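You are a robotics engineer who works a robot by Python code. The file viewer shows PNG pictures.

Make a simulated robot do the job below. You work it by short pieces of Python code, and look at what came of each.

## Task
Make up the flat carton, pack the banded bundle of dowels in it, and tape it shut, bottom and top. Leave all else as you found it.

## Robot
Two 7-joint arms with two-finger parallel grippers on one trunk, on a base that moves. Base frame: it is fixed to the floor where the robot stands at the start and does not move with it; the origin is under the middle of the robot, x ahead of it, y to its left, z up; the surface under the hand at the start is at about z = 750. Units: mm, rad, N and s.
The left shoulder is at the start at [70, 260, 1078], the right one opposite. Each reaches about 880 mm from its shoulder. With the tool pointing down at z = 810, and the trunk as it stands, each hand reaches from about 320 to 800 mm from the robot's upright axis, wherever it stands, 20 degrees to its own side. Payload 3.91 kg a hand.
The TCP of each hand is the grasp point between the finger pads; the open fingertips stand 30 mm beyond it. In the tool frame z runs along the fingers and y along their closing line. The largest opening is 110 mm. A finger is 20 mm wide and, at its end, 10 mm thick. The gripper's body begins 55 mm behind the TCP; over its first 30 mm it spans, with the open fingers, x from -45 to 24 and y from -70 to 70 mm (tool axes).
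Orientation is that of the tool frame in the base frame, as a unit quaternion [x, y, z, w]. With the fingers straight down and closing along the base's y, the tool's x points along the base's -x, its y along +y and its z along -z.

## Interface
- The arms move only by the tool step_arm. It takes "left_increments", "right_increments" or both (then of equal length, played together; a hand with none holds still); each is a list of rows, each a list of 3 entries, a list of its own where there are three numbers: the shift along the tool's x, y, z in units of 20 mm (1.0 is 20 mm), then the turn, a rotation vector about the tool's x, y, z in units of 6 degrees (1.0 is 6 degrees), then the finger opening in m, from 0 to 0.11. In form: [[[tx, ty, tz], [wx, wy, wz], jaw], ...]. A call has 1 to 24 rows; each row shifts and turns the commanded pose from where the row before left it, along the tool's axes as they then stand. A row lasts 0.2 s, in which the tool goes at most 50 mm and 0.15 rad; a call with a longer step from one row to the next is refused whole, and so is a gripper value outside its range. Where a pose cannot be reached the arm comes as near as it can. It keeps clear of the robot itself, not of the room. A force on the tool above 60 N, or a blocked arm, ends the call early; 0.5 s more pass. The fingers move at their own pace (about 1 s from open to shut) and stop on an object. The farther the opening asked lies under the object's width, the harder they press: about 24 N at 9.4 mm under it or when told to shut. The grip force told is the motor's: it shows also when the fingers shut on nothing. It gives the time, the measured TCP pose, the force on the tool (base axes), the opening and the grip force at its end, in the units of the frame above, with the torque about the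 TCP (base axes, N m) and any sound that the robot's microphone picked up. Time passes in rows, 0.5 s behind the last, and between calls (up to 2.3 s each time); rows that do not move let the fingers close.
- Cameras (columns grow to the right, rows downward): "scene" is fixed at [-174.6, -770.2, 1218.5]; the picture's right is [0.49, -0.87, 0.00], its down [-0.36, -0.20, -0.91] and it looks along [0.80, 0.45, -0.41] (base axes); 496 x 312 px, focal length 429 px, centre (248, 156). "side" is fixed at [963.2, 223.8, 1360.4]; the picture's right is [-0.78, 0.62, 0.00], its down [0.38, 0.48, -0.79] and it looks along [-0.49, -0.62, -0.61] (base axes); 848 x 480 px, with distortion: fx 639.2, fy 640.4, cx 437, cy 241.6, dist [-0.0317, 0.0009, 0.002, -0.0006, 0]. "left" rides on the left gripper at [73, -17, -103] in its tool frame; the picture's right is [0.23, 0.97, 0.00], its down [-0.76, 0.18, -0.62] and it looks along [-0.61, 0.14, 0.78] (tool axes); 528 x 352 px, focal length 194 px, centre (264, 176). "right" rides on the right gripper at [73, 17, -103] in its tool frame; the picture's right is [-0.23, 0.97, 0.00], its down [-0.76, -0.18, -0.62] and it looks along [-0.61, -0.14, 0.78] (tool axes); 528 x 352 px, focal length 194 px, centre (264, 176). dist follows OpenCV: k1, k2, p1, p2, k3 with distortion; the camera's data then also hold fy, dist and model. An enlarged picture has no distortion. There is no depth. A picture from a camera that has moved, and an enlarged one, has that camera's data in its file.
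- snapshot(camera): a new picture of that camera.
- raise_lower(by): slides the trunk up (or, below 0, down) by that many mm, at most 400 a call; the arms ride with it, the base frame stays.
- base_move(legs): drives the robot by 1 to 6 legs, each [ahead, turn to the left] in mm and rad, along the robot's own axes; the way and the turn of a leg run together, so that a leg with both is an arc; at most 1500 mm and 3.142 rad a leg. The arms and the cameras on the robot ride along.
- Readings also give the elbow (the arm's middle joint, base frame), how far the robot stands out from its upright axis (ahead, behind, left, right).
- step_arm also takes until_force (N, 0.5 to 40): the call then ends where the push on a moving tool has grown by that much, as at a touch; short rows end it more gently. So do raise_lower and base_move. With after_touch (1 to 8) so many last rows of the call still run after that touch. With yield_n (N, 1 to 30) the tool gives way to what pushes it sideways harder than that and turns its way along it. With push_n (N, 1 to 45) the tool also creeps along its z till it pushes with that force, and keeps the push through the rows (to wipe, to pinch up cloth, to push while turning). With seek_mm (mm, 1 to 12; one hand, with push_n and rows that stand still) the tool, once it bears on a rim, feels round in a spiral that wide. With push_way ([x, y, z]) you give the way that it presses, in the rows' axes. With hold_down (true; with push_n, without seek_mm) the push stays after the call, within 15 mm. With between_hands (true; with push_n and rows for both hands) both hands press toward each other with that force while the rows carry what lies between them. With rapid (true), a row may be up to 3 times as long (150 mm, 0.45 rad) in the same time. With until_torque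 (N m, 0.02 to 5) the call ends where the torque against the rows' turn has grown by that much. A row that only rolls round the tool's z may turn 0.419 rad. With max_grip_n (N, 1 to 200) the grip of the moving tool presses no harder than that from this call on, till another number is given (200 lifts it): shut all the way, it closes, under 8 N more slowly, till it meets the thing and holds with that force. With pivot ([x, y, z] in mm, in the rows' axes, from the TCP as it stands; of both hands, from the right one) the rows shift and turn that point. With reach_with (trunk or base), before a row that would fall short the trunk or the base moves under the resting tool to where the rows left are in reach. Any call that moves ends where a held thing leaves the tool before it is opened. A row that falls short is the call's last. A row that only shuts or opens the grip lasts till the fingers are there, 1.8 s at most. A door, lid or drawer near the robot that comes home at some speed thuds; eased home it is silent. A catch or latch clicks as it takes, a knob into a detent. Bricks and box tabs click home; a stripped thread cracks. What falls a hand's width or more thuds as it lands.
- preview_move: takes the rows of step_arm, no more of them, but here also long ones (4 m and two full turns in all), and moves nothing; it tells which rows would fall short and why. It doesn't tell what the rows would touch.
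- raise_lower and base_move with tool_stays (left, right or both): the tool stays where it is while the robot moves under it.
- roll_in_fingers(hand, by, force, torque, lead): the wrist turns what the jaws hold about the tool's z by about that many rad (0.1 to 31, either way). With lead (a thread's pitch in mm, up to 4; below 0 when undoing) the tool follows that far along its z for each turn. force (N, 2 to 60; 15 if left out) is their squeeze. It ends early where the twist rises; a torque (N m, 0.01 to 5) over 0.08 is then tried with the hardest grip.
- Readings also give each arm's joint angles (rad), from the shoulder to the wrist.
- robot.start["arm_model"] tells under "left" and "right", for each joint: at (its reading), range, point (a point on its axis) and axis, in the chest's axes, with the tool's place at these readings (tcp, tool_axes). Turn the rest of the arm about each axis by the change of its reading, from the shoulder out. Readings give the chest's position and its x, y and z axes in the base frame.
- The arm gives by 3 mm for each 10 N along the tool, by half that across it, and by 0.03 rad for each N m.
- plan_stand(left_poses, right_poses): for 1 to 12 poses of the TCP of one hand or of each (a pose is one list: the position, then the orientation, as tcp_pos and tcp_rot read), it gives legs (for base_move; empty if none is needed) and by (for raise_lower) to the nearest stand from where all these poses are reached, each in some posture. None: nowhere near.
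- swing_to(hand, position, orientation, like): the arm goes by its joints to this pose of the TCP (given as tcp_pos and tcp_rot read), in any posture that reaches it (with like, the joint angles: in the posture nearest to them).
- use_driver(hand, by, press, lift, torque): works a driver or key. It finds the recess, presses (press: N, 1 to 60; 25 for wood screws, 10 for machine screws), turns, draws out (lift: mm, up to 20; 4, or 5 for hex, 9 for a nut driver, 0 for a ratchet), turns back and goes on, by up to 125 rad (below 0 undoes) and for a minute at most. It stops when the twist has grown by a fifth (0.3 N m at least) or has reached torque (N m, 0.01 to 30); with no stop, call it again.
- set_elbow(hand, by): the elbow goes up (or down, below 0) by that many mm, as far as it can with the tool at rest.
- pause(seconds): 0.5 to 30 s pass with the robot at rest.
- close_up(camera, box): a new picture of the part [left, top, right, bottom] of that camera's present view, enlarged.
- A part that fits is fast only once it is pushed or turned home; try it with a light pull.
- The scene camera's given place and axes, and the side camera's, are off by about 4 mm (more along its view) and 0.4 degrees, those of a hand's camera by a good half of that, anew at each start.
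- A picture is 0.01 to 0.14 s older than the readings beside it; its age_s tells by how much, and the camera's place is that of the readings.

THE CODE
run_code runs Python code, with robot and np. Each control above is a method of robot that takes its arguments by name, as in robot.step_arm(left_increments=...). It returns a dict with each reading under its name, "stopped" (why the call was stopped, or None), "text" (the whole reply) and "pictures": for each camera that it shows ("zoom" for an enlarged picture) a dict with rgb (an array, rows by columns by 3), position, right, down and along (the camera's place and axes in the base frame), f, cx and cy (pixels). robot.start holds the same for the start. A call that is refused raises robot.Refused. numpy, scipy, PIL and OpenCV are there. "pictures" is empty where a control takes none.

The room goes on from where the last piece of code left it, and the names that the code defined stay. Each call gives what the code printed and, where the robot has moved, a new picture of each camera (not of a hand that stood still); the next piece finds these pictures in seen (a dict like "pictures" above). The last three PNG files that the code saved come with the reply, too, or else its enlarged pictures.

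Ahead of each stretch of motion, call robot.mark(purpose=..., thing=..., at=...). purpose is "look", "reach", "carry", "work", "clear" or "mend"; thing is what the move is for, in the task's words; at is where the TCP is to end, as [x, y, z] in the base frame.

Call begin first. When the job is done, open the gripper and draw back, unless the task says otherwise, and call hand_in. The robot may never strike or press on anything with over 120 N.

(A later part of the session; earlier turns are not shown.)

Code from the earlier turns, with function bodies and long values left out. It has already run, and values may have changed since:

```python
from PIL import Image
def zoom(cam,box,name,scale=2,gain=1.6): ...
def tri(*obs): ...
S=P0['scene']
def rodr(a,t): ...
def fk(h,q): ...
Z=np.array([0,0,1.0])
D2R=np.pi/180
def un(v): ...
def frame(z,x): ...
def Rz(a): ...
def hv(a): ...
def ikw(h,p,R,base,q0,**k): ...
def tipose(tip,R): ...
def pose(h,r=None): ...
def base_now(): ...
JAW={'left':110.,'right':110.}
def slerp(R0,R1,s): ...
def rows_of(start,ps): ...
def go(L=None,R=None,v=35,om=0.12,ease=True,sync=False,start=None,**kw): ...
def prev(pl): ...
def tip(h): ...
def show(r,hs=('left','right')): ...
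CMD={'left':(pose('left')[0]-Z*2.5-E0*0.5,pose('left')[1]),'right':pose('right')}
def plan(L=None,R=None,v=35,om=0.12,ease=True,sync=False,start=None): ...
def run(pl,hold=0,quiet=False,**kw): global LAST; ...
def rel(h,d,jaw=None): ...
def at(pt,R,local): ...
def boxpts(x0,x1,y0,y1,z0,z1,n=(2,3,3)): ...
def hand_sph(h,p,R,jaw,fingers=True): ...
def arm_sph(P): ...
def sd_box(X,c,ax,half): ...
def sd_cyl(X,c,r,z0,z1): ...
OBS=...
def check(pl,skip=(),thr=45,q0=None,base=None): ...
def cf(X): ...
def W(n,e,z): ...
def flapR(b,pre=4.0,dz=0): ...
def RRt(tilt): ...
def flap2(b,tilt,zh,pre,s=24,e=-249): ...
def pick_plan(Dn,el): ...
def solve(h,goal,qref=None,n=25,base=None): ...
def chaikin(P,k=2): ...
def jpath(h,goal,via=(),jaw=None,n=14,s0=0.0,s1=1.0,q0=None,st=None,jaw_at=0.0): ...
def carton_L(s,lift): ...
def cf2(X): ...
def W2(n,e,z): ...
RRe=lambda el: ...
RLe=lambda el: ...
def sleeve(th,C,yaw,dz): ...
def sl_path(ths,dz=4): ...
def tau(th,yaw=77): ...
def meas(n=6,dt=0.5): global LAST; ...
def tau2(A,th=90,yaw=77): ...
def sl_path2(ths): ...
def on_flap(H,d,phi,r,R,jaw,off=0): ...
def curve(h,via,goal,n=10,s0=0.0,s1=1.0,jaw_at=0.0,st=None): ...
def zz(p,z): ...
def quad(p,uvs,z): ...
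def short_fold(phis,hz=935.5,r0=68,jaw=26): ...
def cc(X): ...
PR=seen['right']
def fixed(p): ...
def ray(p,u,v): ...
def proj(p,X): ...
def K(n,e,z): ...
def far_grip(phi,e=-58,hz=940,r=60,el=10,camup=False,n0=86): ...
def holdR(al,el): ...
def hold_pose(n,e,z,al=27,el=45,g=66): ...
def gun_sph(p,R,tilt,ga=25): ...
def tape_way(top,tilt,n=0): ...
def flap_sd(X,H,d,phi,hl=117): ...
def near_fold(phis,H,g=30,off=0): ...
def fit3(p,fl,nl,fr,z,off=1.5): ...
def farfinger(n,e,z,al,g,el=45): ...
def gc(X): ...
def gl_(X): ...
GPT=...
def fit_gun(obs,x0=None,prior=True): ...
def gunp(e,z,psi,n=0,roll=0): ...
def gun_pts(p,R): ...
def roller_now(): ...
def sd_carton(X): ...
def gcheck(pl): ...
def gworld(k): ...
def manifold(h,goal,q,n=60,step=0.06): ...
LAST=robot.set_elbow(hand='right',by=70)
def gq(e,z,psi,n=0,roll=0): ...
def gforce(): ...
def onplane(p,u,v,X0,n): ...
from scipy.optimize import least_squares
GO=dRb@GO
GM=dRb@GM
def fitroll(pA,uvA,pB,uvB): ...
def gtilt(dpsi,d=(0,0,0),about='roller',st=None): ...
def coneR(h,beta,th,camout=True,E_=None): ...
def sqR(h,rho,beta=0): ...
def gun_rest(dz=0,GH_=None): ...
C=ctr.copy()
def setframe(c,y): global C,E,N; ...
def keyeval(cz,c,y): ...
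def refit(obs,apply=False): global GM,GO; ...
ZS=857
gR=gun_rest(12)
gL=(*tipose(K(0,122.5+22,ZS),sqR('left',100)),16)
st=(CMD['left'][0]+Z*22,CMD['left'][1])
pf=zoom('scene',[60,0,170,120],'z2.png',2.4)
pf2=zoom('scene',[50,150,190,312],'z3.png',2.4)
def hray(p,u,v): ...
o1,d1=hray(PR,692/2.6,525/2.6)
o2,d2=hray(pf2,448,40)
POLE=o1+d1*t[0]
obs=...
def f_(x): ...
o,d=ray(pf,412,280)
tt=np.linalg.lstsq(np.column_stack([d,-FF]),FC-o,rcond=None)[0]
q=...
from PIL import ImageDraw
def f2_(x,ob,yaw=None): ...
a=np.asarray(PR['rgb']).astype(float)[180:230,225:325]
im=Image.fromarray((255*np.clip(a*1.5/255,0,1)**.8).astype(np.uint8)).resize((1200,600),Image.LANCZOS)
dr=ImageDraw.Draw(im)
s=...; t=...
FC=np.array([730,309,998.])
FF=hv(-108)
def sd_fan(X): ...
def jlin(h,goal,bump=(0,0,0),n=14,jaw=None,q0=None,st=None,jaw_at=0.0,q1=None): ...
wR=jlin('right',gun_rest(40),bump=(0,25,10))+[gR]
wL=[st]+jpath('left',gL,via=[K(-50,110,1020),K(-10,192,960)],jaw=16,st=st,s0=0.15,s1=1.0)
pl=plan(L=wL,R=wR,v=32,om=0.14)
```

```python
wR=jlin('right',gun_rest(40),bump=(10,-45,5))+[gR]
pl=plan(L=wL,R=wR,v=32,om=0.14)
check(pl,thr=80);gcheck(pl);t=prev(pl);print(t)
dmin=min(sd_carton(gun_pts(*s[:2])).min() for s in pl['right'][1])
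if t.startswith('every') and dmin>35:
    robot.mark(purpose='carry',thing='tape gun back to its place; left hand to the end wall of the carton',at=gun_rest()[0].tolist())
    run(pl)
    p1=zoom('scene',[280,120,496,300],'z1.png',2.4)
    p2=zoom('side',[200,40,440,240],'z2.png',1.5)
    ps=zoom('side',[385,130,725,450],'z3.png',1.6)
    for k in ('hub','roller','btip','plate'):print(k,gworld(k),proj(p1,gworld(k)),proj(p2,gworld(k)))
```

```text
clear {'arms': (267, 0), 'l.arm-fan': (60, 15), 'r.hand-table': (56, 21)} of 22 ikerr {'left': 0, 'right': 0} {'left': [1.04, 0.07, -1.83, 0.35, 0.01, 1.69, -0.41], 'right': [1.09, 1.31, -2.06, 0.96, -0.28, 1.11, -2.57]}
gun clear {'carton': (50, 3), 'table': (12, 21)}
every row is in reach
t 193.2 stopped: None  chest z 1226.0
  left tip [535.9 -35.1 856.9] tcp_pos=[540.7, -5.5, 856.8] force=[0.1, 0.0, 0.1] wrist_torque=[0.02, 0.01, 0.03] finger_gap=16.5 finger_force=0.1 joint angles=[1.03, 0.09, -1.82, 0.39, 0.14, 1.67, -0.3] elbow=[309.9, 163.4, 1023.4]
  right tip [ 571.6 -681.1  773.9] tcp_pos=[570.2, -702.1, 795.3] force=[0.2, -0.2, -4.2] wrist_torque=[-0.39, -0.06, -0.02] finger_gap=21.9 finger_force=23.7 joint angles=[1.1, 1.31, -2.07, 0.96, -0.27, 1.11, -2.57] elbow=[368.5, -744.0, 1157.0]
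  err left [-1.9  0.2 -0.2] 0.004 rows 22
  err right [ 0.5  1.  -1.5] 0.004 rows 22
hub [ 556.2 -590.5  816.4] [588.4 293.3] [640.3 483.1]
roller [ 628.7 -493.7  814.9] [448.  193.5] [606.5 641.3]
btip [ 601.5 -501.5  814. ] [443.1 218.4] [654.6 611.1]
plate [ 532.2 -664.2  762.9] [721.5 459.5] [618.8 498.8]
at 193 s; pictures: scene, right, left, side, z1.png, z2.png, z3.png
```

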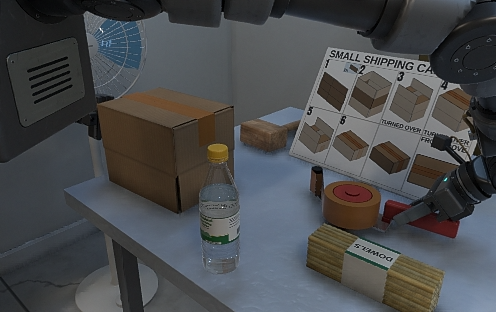

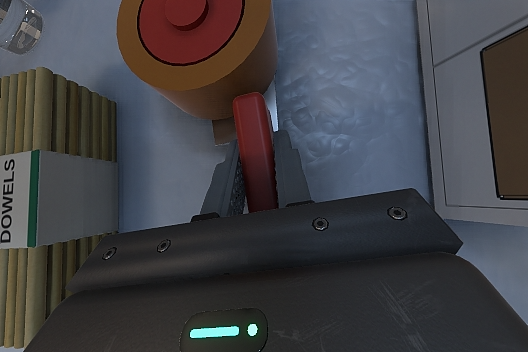

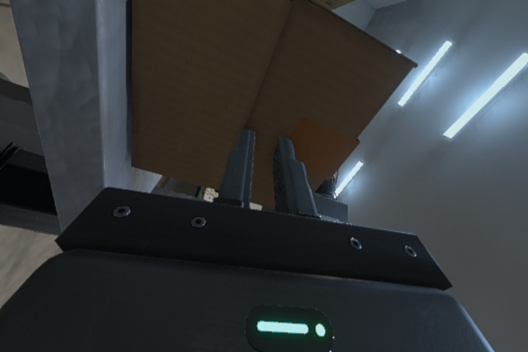

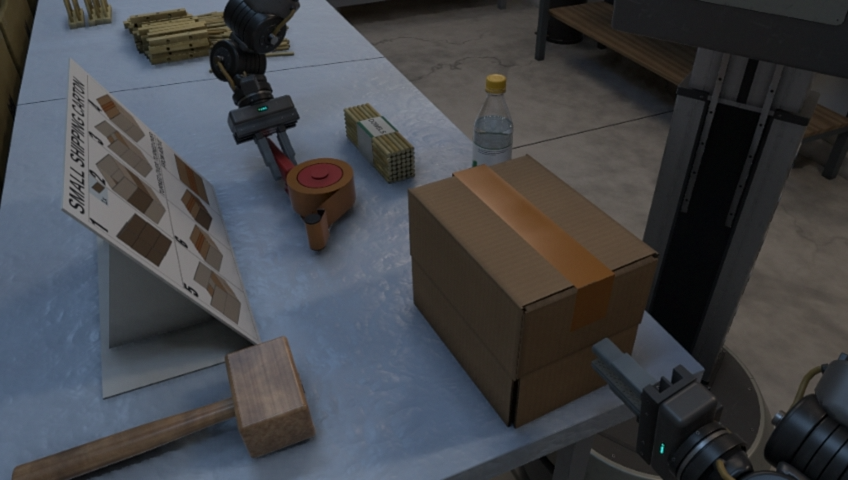

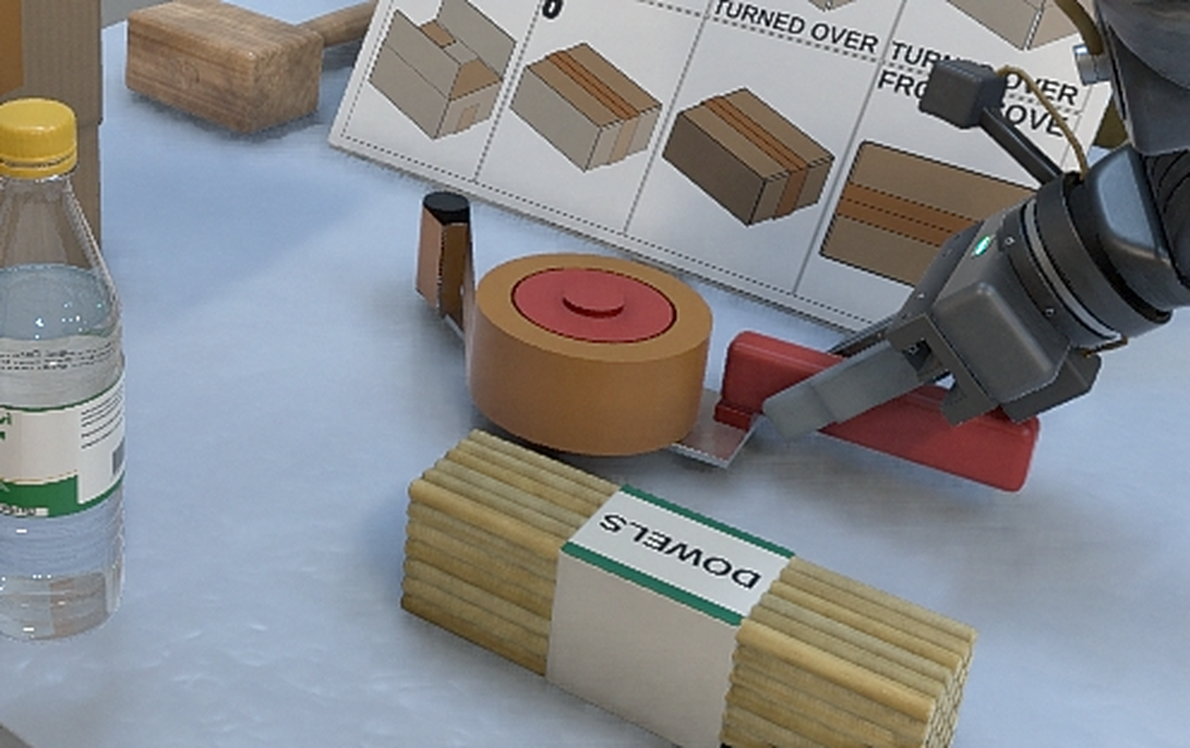

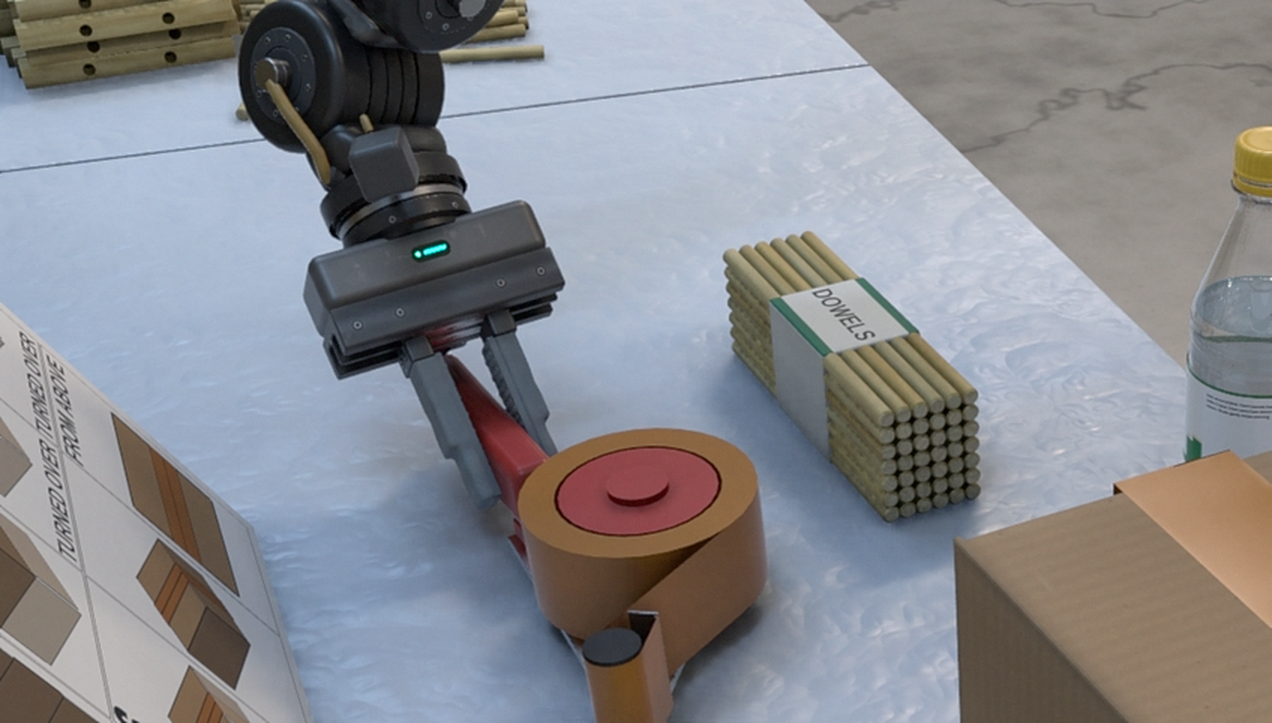

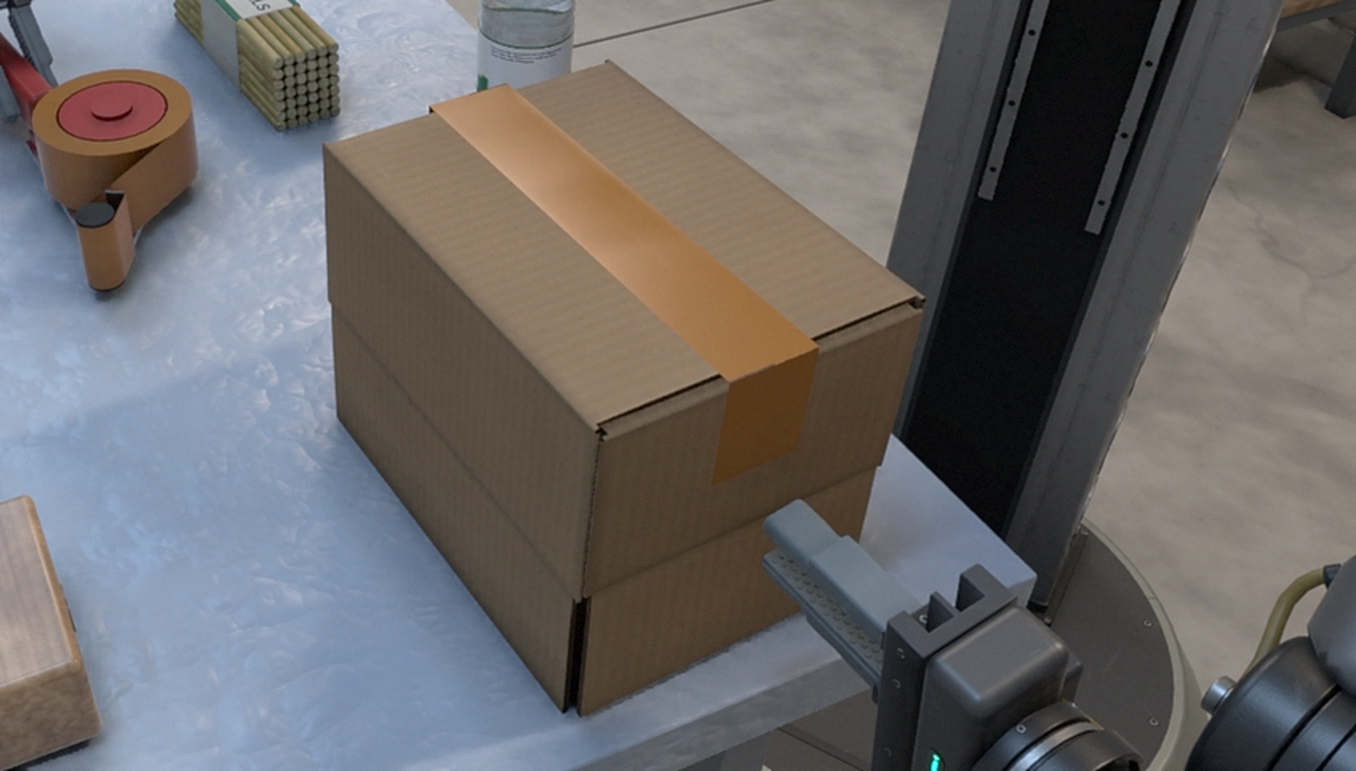

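```python
refit([('hub',p1,593,297),('hub',p2,637,482),('plate',p1,725,463),('roller',p1,446,206),('roller',p2,613,646)],True)
print('tilt',np.arctan2(GM[0,0],GM[2,0])/D2R,GM.T@-GO)
ctr,yaw=fit3(ps,(599,429),(925,299),(326,144),937)
CMD['right']=pose('right')
robot.mark(purpose='carry',thing='tape gun onto the table',at=gun_rest()[0].tolist())
go(R=[gun_rest(4),gun_rest(-3)],v=4,ease=False,until_force=4)
for k in ('hub','roller','btip','plate'):print(k,gworld(k))
```

```text
rot(a,b,c) [2.96, -0.56, 1.09] [-2.1  0.4 -0.4] res 1.4
tilt 44.83961942079526 [18.9  0.6  8. ]
centre [ 513.9 -178.7    0. ] rel [-0.  -0.9  0. ] yaw 80.7 theta 89.3 L 238.7 W 173.9
t 194.5 stopped: stopped in row 4 (right hand): the force on the tool changed by as much as was asked; the commanded pose now lies on the row's line, as far along as the tool got  chest z 1225.9
  left tip [536.  -35.2 856.7] tcp_pos=[540.8, -5.6, 856.7] force=[-0.8, -0.3, -0.3] wrist_torque=[0.01, -0.04, -0.01] finger_gap=16.5 finger_force=0.0 joint angles=[1.03, 0.09, -1.82, 0.39, 0.14, 1.67, -0.3] elbow=[310.7, 163.7, 1022.7]
  right tip [ 574.  -679.9  766.7] tcp_pos=[571.1, -701.1, 787.8] force=[0.6, 0.5, -1.9] wrist_torque=[-0.38, 0.02, 0.0] finger_gap=21.9 finger_force=23.9 joint angles=[0.99, 1.33, -1.97, 0.98, -0.17, 1.07, -2.53] elbow=[359.6, -748.1, 1149.4]
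  err right [1.7 0.2 4.8] 0.005 rows 4
hub [ 557.6 -591.5  808.5]
roller [ 630.2 -494.7  807.5]
btip [ 603.  -502.5  806.6]
plate [ 533.3 -664.7  754.6]
at 195 s; pictures: scene, right, side
```

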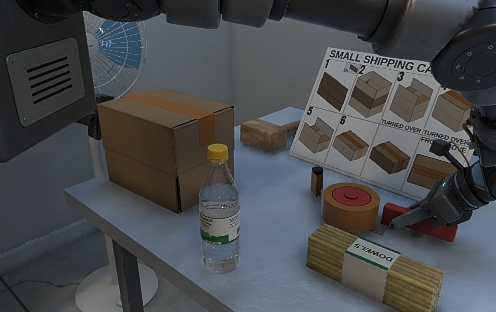

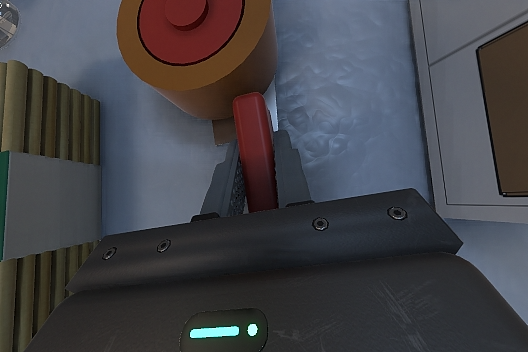

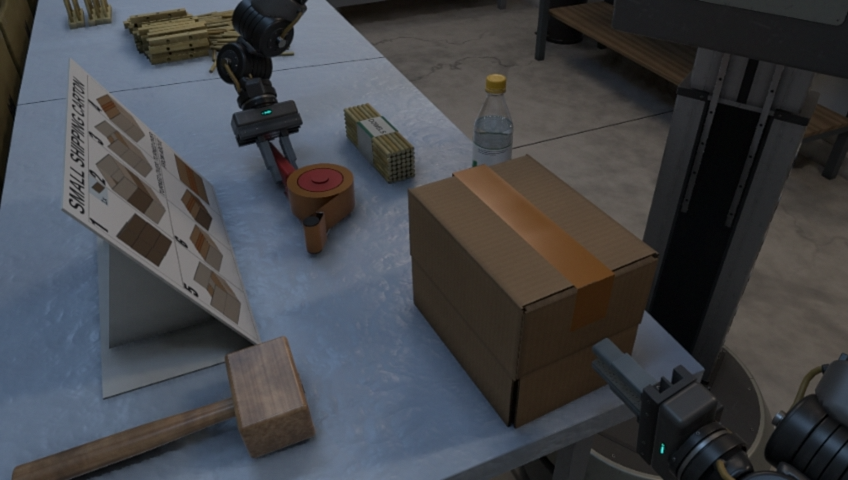

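```python
GP2=pose('right');setframe(ctr,80.4);C_ud,yaw_ud=C.copy(),80.4
GUNP=gun_pts(*GP2)-Z*2
from scipy.spatial import cKDTree
GT=cKDTree(GUNP);OBS['gun']=lambda X:GT.query(X)[0]-4
print(len(GUNP))
gR=(*tipose(K(0,-122.5-18,ZS),sqR('right',55)),16)
st=(GP2[0]+Z*45,GP2[1])
JAW['right']=52
wR=[st]+jpath('right',gR,via=[[545,-640,905],[480,-450,890]],jaw=16,st=st,jaw_at=0.3)
pl=plan(R=wR,L=[tipose(K(0,122.5+18,ZS),sqR('left',100))],v=35,om=0.14,start={'left':pose('left')})
check(pl,thr=70);t=prev(pl);print(t)
print([round((OBS['gun'](hand_sph('right',*s)[0])-hand_sph('right',*s)[1]).min()) for s in pl['right'][1]])
```

```text
129
clear {'r.hand-table': (46, 13), 'r.hand-gun': (9, 1), 'arms': (281, 13), 'r.hand-dowels': (61, 10), 'r.arm-dowels': (13, 13), 'r.arm-gun': (26, 13), 'r.hand-bottle': (65, 13), 'r.arm-table': (55, 13)} of 14 ikerr {'left': 0, 'right': 0} {'left': [1.04, 0.07, -1.83, 0.36, 0.03, 1.68, -0.39], 'right': [0.64, 1.15, -1.79, 1.77, 0.65, 0.62, -1.25]}
every row is in reach
[11, 9, 28, 46, 65, 64, 61, 64, 52, 47, 43, 57, 61, 66]
at 195 s; pictures: scene, side
```

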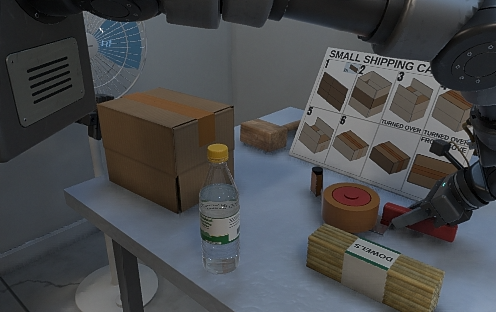

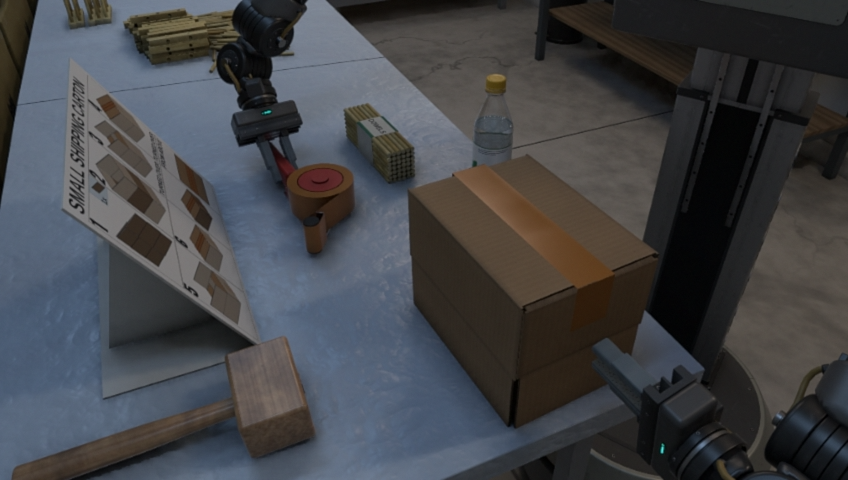

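```python
def sq2(h,rho,c,y,z,gap=0):
    E_=hv(y);N_=np.cross(E_,Z);w=-E_ if h=='left' else E_;R=frame(w,Z*np.cos(rho*D2R)+N_*np.sin(rho*D2R))
    if h=='right': R=rodr(N_,-20*D2R)@R;gap+=4.4
    return tipose(zz(np.r_[c[:2],0],z)-w*(122.5+gap),R)
RHO_R,RHO_L=-30,100
gR=(*sq2('right',RHO_R,C,yaw_ud,ZS,14),0);print(gR[1][:,2])
wR=[st]+jpath('right',gR,via=[[550,-650,890],[485,-450,880]],jaw=0,st=st,jaw_at=0.3)
pl=plan(R=wR,L=[sq2('left',RHO_L,C,yaw_ud,ZS,14)],v=35,om=0.14,start={'left':pose('left')})
q=check(pl,thr=70);t=prev(pl);print(t)
print([round((OBS['gun'](hand_sph('right',*s)[0])-hand_sph('right',*s)[1]).min()) for s in pl['right'][1]])
CF,YF=np.array([505,-190,0.]),83.0
def flipway(h,r0,gap=0,zend=840):
    out=[]
    for th,z in zip([0,4,12,25,45,70,95,120,140,158,170,177,180],[866,877,890,902,908,906,900,894,888,874,858,846,zend]):
        s=th/180;out.append(sq2(h,r0+th,C_ud+(CF-C_ud)*s,yaw_ud+(YF-yaw_ud)*s,z,gap))
    return out
pf_=plan(L=flipway('left',RHO_L,0,832),R=flipway('right',RHO_R,0,832),v=14,om=0.14,sync=True,start={'left':sq2('left',RHO_L,C,yaw_ud,ZS),'right':sq2('right',RHO_R,C,yaw_ud,ZS)})
check(pf_,thr=70,q0=q)
```

```text
[ 0.2  0.9 -0.3]
clear {'r.hand-table': (64, 0), 'r.hand-gun': (10, 1), 'arms': (273, 13), 'r.hand-dowels': (66, 8), 'r.hand-bottle': (57, 13)} of 14 ikerr {'left': 0, 'right': 0} {'left': [1.04, 0.08, -1.83, 0.4, 0.04, 1.65, -0.39], 'right': [0.91, 1.28, -1.86, 2.01, 0.23, 0.27, -2.8]}
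every row is in reach
[11, 10, 23, 36, 42, 49, 50, 65, 62, 68, 80, 90, 99, 104]
clear {'r.hand-bottle': (61, 25), 'arms': (237, 16), 'r.hand-gun': (53, 23), 'l.hand-table': (45, 25), 'r.hand-table': (37, 25), 'r.arm-dowels': (62, 25), 'r.arm-gun': (63, 25)} of 26 ikerr {'left': 0, 'right': 0} {'left': [1.05, 0.03, -1.81, 0.39, -0.59, 1.58, 2.15], 'right': [0.57, 1.24, -1.43, 1.92, 0.05, 0.34, 0.26]}
at 195 s; pictures: scene, side
```

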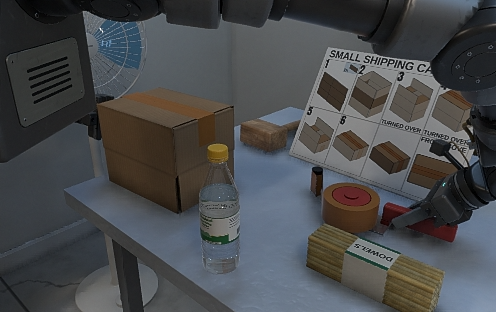

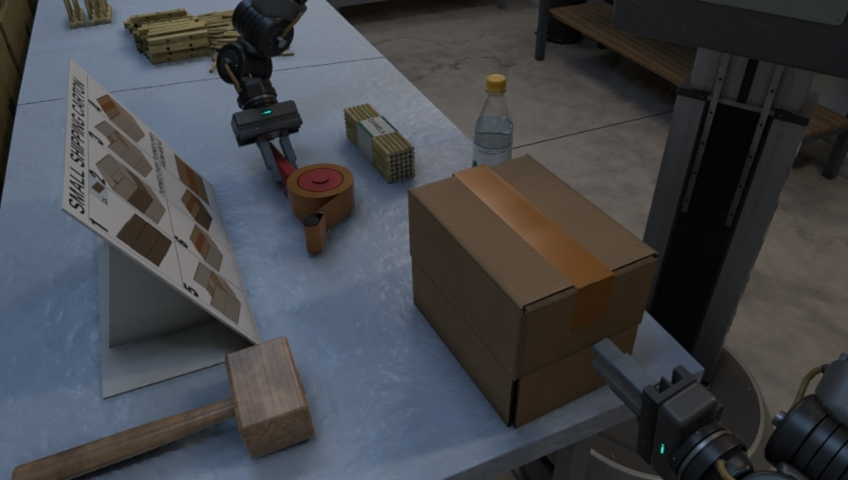

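```python
RHO_R=-18
robot.mark(purpose='clear',thing='tape gun',at=st[0].tolist())
go(R=[(*CMD['right'],52)],quiet=True)
gR=(*sq2('right',RHO_R,C,yaw_ud,ZS,10),2)
wR=[st]+jpath('right',gR,via=[[550,-655,895],[485,-450,880]],jaw=2,st=st,jaw_at=0.3)
pl=plan(R=wR,L=[sq2('left',RHO_L,C,yaw_ud,ZS,10)],v=35,om=0.14,start={'left':pose('left')})
robot.mark(purpose='reach',thing='end walls of the carton, to turn it over',at=gR[0].tolist())
run(pl)
print(cc(tip('left')),cc(tip('right')))
p1=zoom('scene',[150,70,450,260],'z1.png',2.4)
p2=zoom('side',[220,100,440,270],'z2.png',1.5)
for k in ('hub','roller','btip','plate','hend'):
    X=GP2[0]+GP2[1]@(GO+GM@GPT[k]);print(k,X,proj(p1,X),proj(p2,X))
```

```text
err right [-0.2  0.9 -0.6] 0.0 rows 1
t 198.6 stopped: None  chest z 1225.8
  left tip [536.2 -47.4 856.9] tcp_pos=[541.0, -17.8, 856.9] force=[0.6, 0.5, -0.3] wrist_torque=[0.03, 0.0, 0.0] finger_gap=16.5 finger_force=0.1 joint angles=[1.03, 0.09, -1.83, 0.43, 0.15, 1.63, -0.29] elbow=[310.2, 164.9, 1025.2]
  right tip [ 489.7 -311.9  857.8] tcp_pos=[484.8, -339.7, 868.1] force=[-0.4, -0.2, 1.1] wrist_torque=[-0.02, -0.02, 0.04] finger_gap=0.0 finger_force=17.2 joint angles=[1.1, 1.24, -2.13, 2.02, 0.34, 0.24, -2.57] elbow=[388.0, -727.7, 1143.1]
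  err left [-0.   0.7 -0.1] 0.006 rows 14
  err right [-1.6  1.8  0.8] 0.006 rows 14
[  0.  133.2 856.9] [  -1.7 -135.4  857.8]
hub [ 557.6 -591.5  808.5] [798.5 488.3] [595.3 330.6]
roller [ 630.2 -494.7  807.5] [666.2 391.8] [554.6 517.3]
btip [ 603.  -502.5  806.6] [661.6 415.6] [611.3 481.5]
plate [ 533.3 -664.7  754.6] [923.  646.2] [571.2 348.7]
hend [ 559.6 -779.5  795.2] [1207.7  613. ] [371.9 176.6]
at 199 s; pictures: scene, right, left, side, z1.png, z2.png
```

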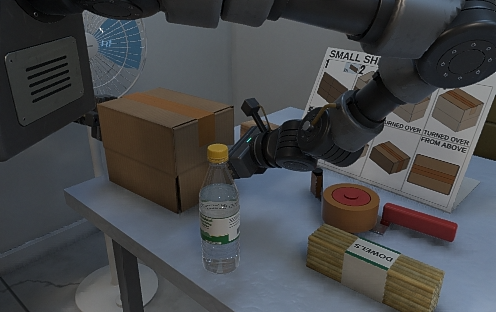

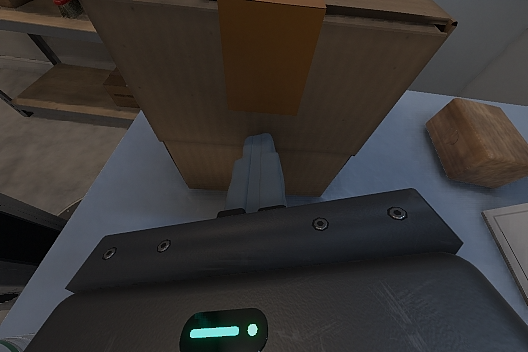

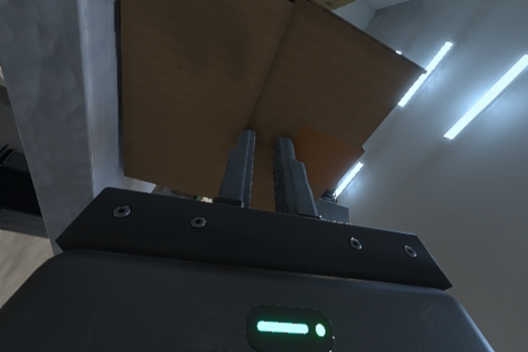

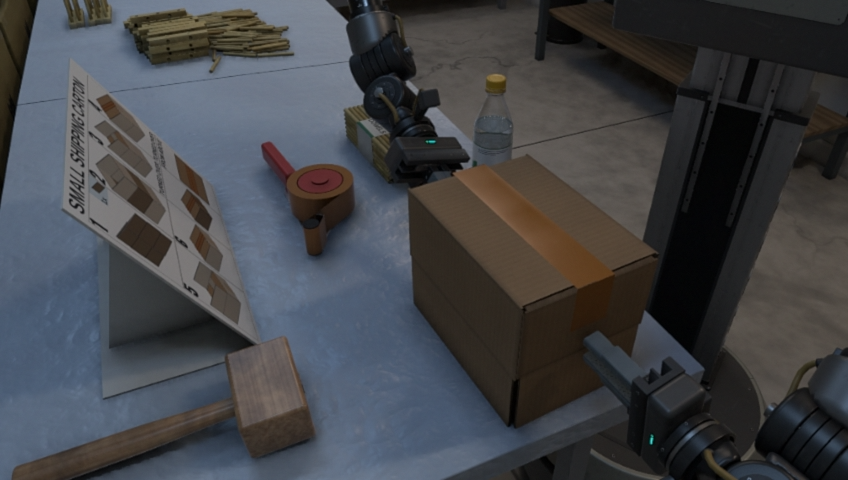

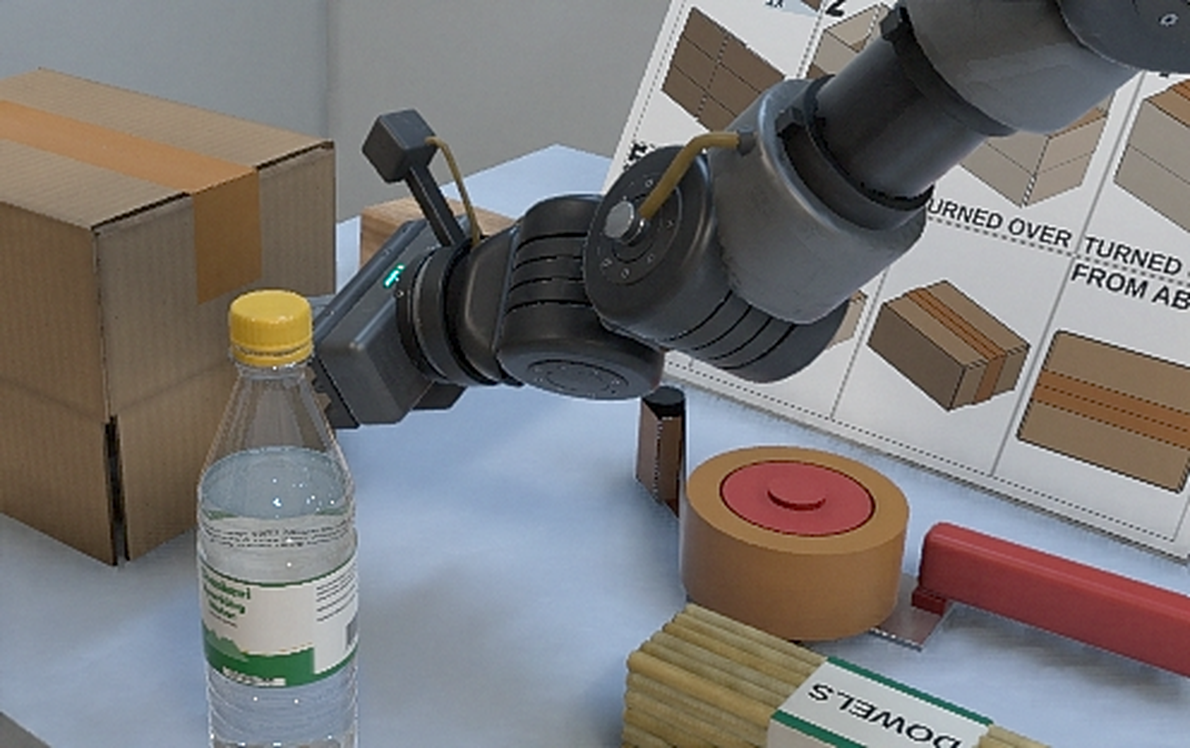

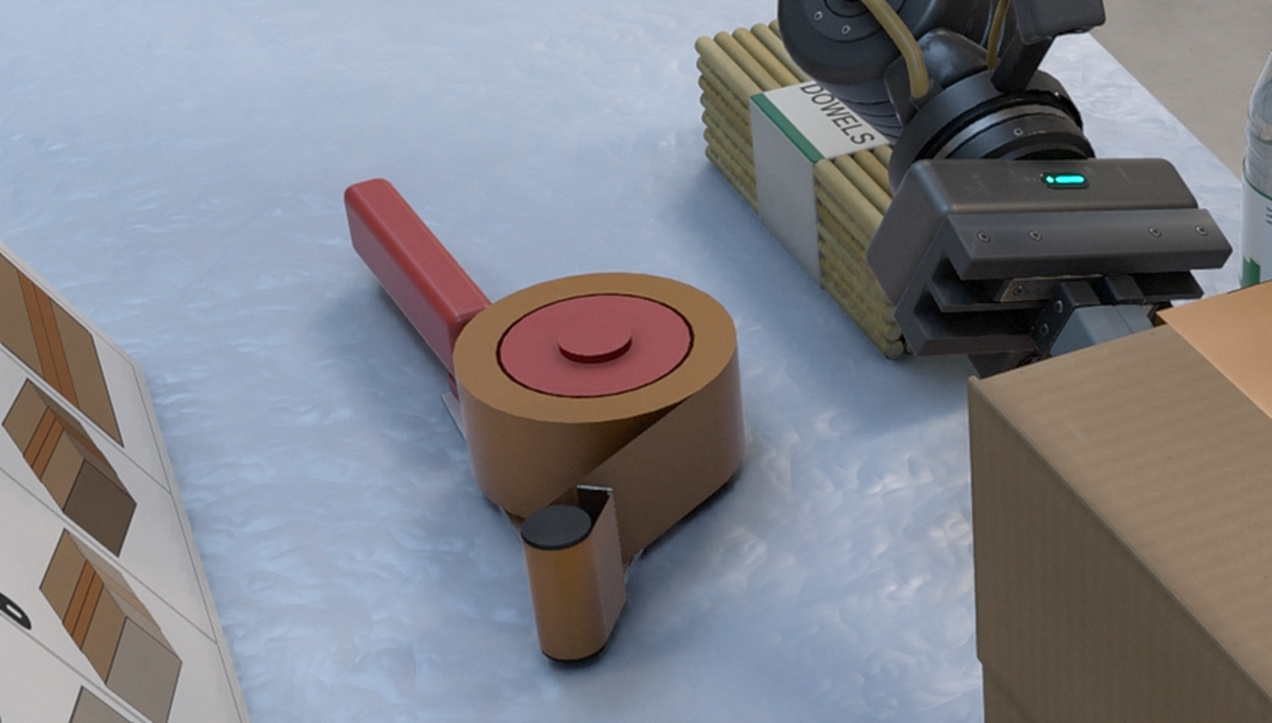

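```python
print('gun now',tri((p1,796,493),(p2,595,340)),tri((p1,663,398),(p2,556,526)))
ZS=861
CMD['left']=pose('left');CMD['right']=pose('right')
robot.mark(purpose='reach',thing='end walls of the carton, to turn it over',at=sq2('right',RHO_R,C,yaw_ud,ZS,-1.5)[0].tolist())
go(L=[sq2('left',RHO_L,C,yaw_ud,ZS,3),sq2('left',RHO_L,C,yaw_ud,ZS,-2)],R=[sq2('right',RHO_R,C,yaw_ud,ZS,3),sq2('right',RHO_R,C,yaw_ud,ZS,-2)],v=4,sync=True)
print(cc(tip('left')),cc(tip('right')))
```

```text
gun now (array([ 558.7, -590.3,  805.2]), [0.2, 0.2]) (array([ 630.2, -493.7,  803.9]), [0.7, 0.7])
t 199.8 stopped: None  chest z 1225.8
  left tip [537.2 -58.  860.9] tcp_pos=[542.4, -28.5, 860.9] force=[0.8, 5.4, 1.2] wrist_torque=[-0.04, -0.02, -0.05] finger_gap=16.4 finger_force=0.2 joint angles=[1.04, 0.1, -1.84, 0.5, 0.16, 1.58, -0.28] elbow=[313.0, 168.2, 1029.7]
  right tip [ 493.7 -305.   861.3] tcp_pos=[489.1, -332.8, 871.6] force=[-0.3, -5.5, -0.3] wrist_torque=[-0.03, 0.0, -0.03] finger_gap=0.0 finger_force=18.1 joint angles=[1.11, 1.23, -2.12, 2.02, 0.32, 0.23, -2.56] elbow=[391.7, -725.7, 1145.1]
  err left [ 3.4  1.8 -0.1] 0.008 rows 5
  err right [ 0.7 -3.1  0.3] 0.005 rows 5
[  2.8 122.9 860.9] [   1.1 -127.9  861.3]
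at 200 s; pictures: scene, right, left, side
```

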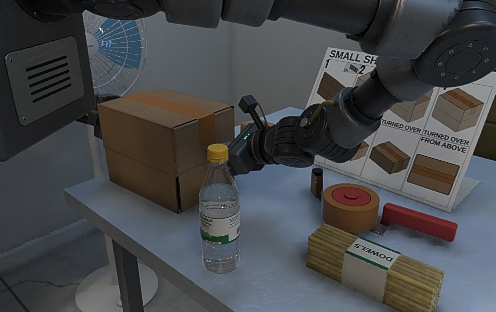

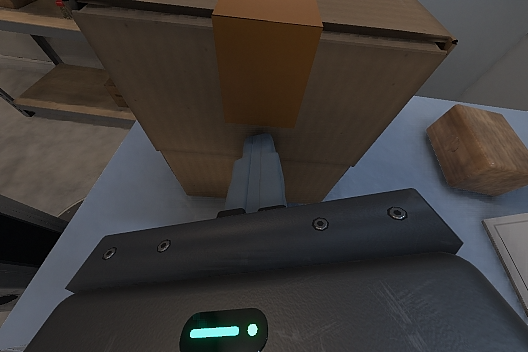

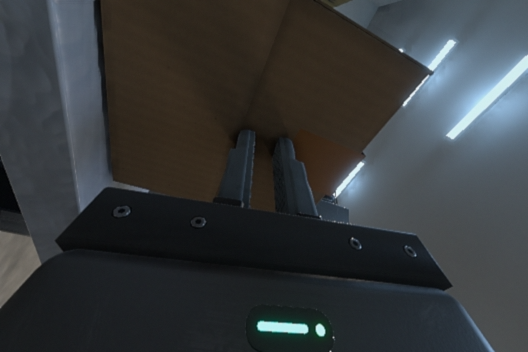

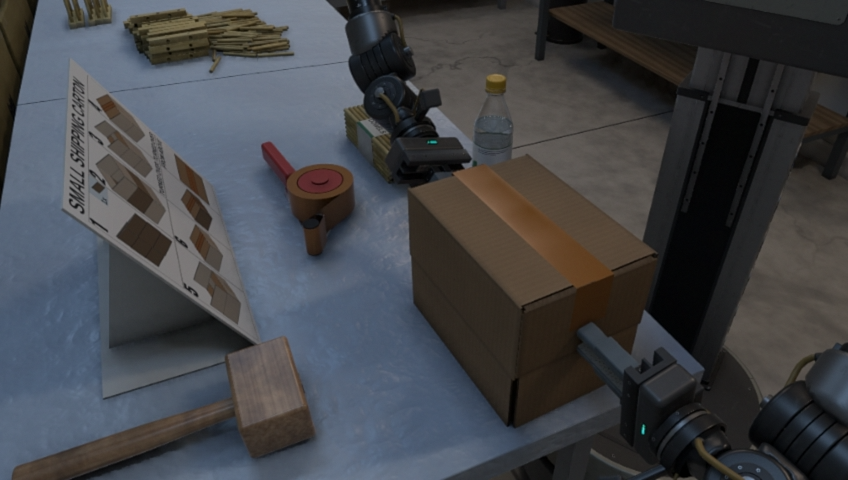

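```python
TH=[0,4,12,25,45,70,95,120,140,158,170,177,180];ZZ=[870,881,894,906,911,908,900,892,885,871,856,845,838]
def flipway(h,r0,i0,i1,gap=-2):
    return [sq2(h,r0+th,C_ud+(CF-C_ud)*th/180,yaw_ud+(YF-yaw_ud)*th/180,z,gap) for th,z in list(zip(TH,ZZ))[i0:i1]]
pf_=plan(L=flipway('left',RHO_L,0,13),R=flipway('right',RHO_R,0,13),v=12,om=0.12,sync=True)
check(pf_,thr=60);t=prev(pf_);print(t)
if t.startswith('every'):
    robot.mark(purpose='carry',thing='carton, turned over onto its taped bottom',at=flipway('right',RHO_R,0,13)[-1][0].tolist())
    pl=plan(L=flipway('left',RHO_L,0,7),R=flipway('right',RHO_R,0,7),v=10,om=0.12,sync=True)
    run(pl,between_hands=True,push_n=11)
    print(LAST['text'][:600])
```

```text
clear {'arms': (240, 9), 'l.hand-table': (47, 28), 'r.hand-table': (40, 28)} of 29 ikerr {'left': 0, 'right': 0} {'left': [1.06, 0.05, -1.78, 0.43, -0.67, 1.55, 2.08], 'right': [0.6, 1.24, -1.47, 1.95, 0.05, 0.33, 0.48]}
every row is in reach
t 203.9 stopped: None  chest z 1225.8
  left tip [527.5 -63.9 899.9] tcp_pos=[531.8, -34.2, 899.8] force=[1.4, 10.9, -0.8] wrist_torque=[-0.09, -0.07, 0.02] finger_gap=16.7 finger_force=0.6 joint angles=[1.14, 0.21, -1.66, 0.78, -0.6, 1.38, 0.79] elbow=[313.3, 211.1, 1064.2]
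  right tip [ 492.8 -308.3  901. ] tcp_pos=[488.8, -336.2, 911.3] force=[-1.1, -11.1, 0.0] wrist_torque=[-0.03, 0.13, -0.03] finger_gap=0.0 finger_force=17.8 joint angles=[1.1, 1.32, -1.96, 2.1, 0.16, 0.24, -0.88] elbow=[369.2, -746.8, 1160.0]
  err left [ 1.   1.5 -0.2] 0.002 rows 17
  err right [ 1.5 -0.   1. ] 0.004 rows 17
time: 203.9
left_tcp_pos: [531.8, -34.2, 899.8]
left_tcp_rot: [-0.47, -0.528, 0.591, -0.39]
left_force: [1.4, 10.9, -0.8]
left_wrist_torque: [-0.09, -0.07, 0.02]
left_finger_gap: 16.7
left_finger_force: 0.6
left_joint angles: [1.136, 0.208, -1.662, 0.775, -0.602, 1.377, 0.787]
left_elbow: [313.3, 211.1, 1064.2]
right_tcp_pos: [488.8, -336.2, 911.3]
right_tcp_rot: [0.819, 0.033, 0.104, -0.563]
right_force: [-1.1, -11.1, 0.0]
right_wrist_torque: [-0.03, 0.13, -0.03]
right_finger_gap: 0.0
right_finger_force: 17.8
right_joint angles: [1.103, 1.321, -1.958, 2.103, 0.159, 0.239, -0.876]
right_elbow:
at 204 s; pictures: scene, right, left, side
```

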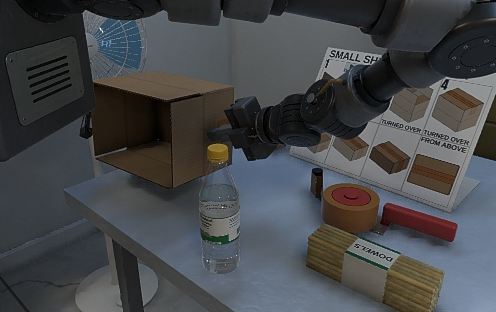

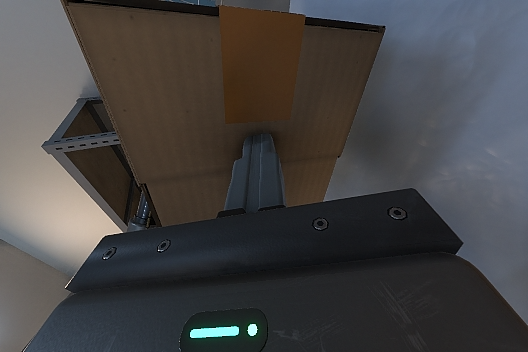

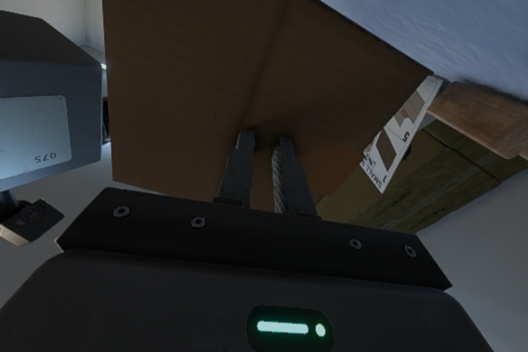

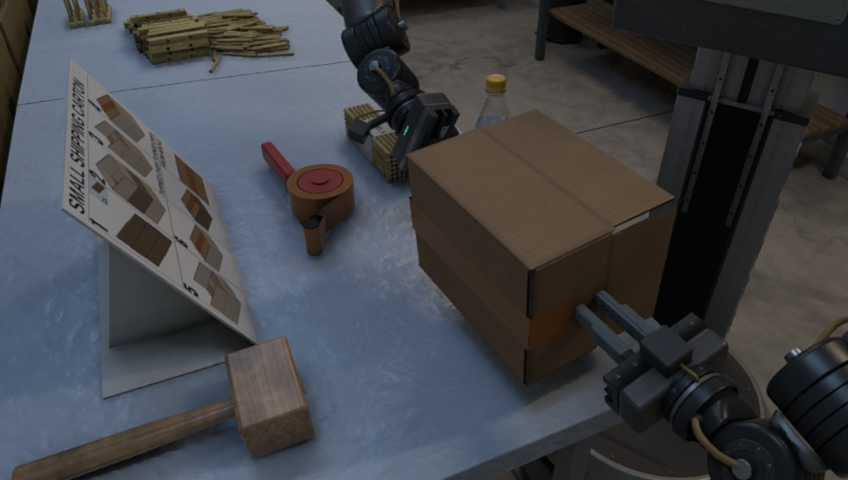

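```python
pl=plan(L=flipway('left',RHO_L,7,13),R=flipway('right',RHO_R,7,13),v=10,om=0.12,sync=True)
run(pl,between_hands=True,push_n=11)
setframe(CF,YF)
ps=zoom('side',[385,130,725,450],'z1.png',1.6)
pc=zoom('scene',[90,75,250,225],'z2.png',2.4)
for n_,e_ in ((87.5,122.5),(-87.5,122.5),(87.5,-122.5),(-87.5,-122.5)):print(n_,e_,[proj(pp,K(n_,e_,z)) for pp in (ps,pc) for z in (760,864)])
```

```text
t 207.2 stopped: None  chest z 1225.8
  left tip [520.2 -66.8 837.2] tcp_pos=[523.9, -37.0, 837.3] force=[0.9, 10.1, -0.3] wrist_torque=[0.0, 0.02, 0.12] finger_gap=16.6 finger_force=0.0 joint angles=[1.06, -0.02, -1.85, 0.29, -0.73, 1.66, 2.02] elbow=[328.8, 124.3, 1035.2]
  right tip [ 491.4 -316.1  836.2] tcp_pos=[488.0, -344.0, 846.6] force=[-1.9, -11.1, -0.2] wrist_torque=[-0.04, -0.02, -0.01] finger_gap=0.0 finger_force=18.3 joint angles=[0.89, 1.24, -1.86, 1.94, 0.22, 0.33, 0.53] elbow=[374.9, -729.1, 1123.5]
  err left [ 0.6  3.6 -0.7] 0.004 rows 14
  err right [ 1.7 -2.1 -1.7] 0.004 rows 14
87.5 122.5 [array([582.2, 686. ]), array([600.3, 535.8]), array([562.7, 399.7]), array([545.9, 211.5])]
-87.5 122.5 [array([851. , 541.5]), array([890.5, 393.6]), array([284.8, 523.8]), array([253.4, 315.6])]
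87.5 -122.5 [array([327.7, 389.9]), array([322.7, 247. ]), array([933.2, 527.7]), array([930.9, 318.9])]
-87.5 -122.5 [array([569.4, 292.4]), array([581.9, 154.1]), array([668.1, 689.9]), array([651.6, 456.8])]
at 207 s; pictures: scene, right, left, side, z1.png, z2.png
```

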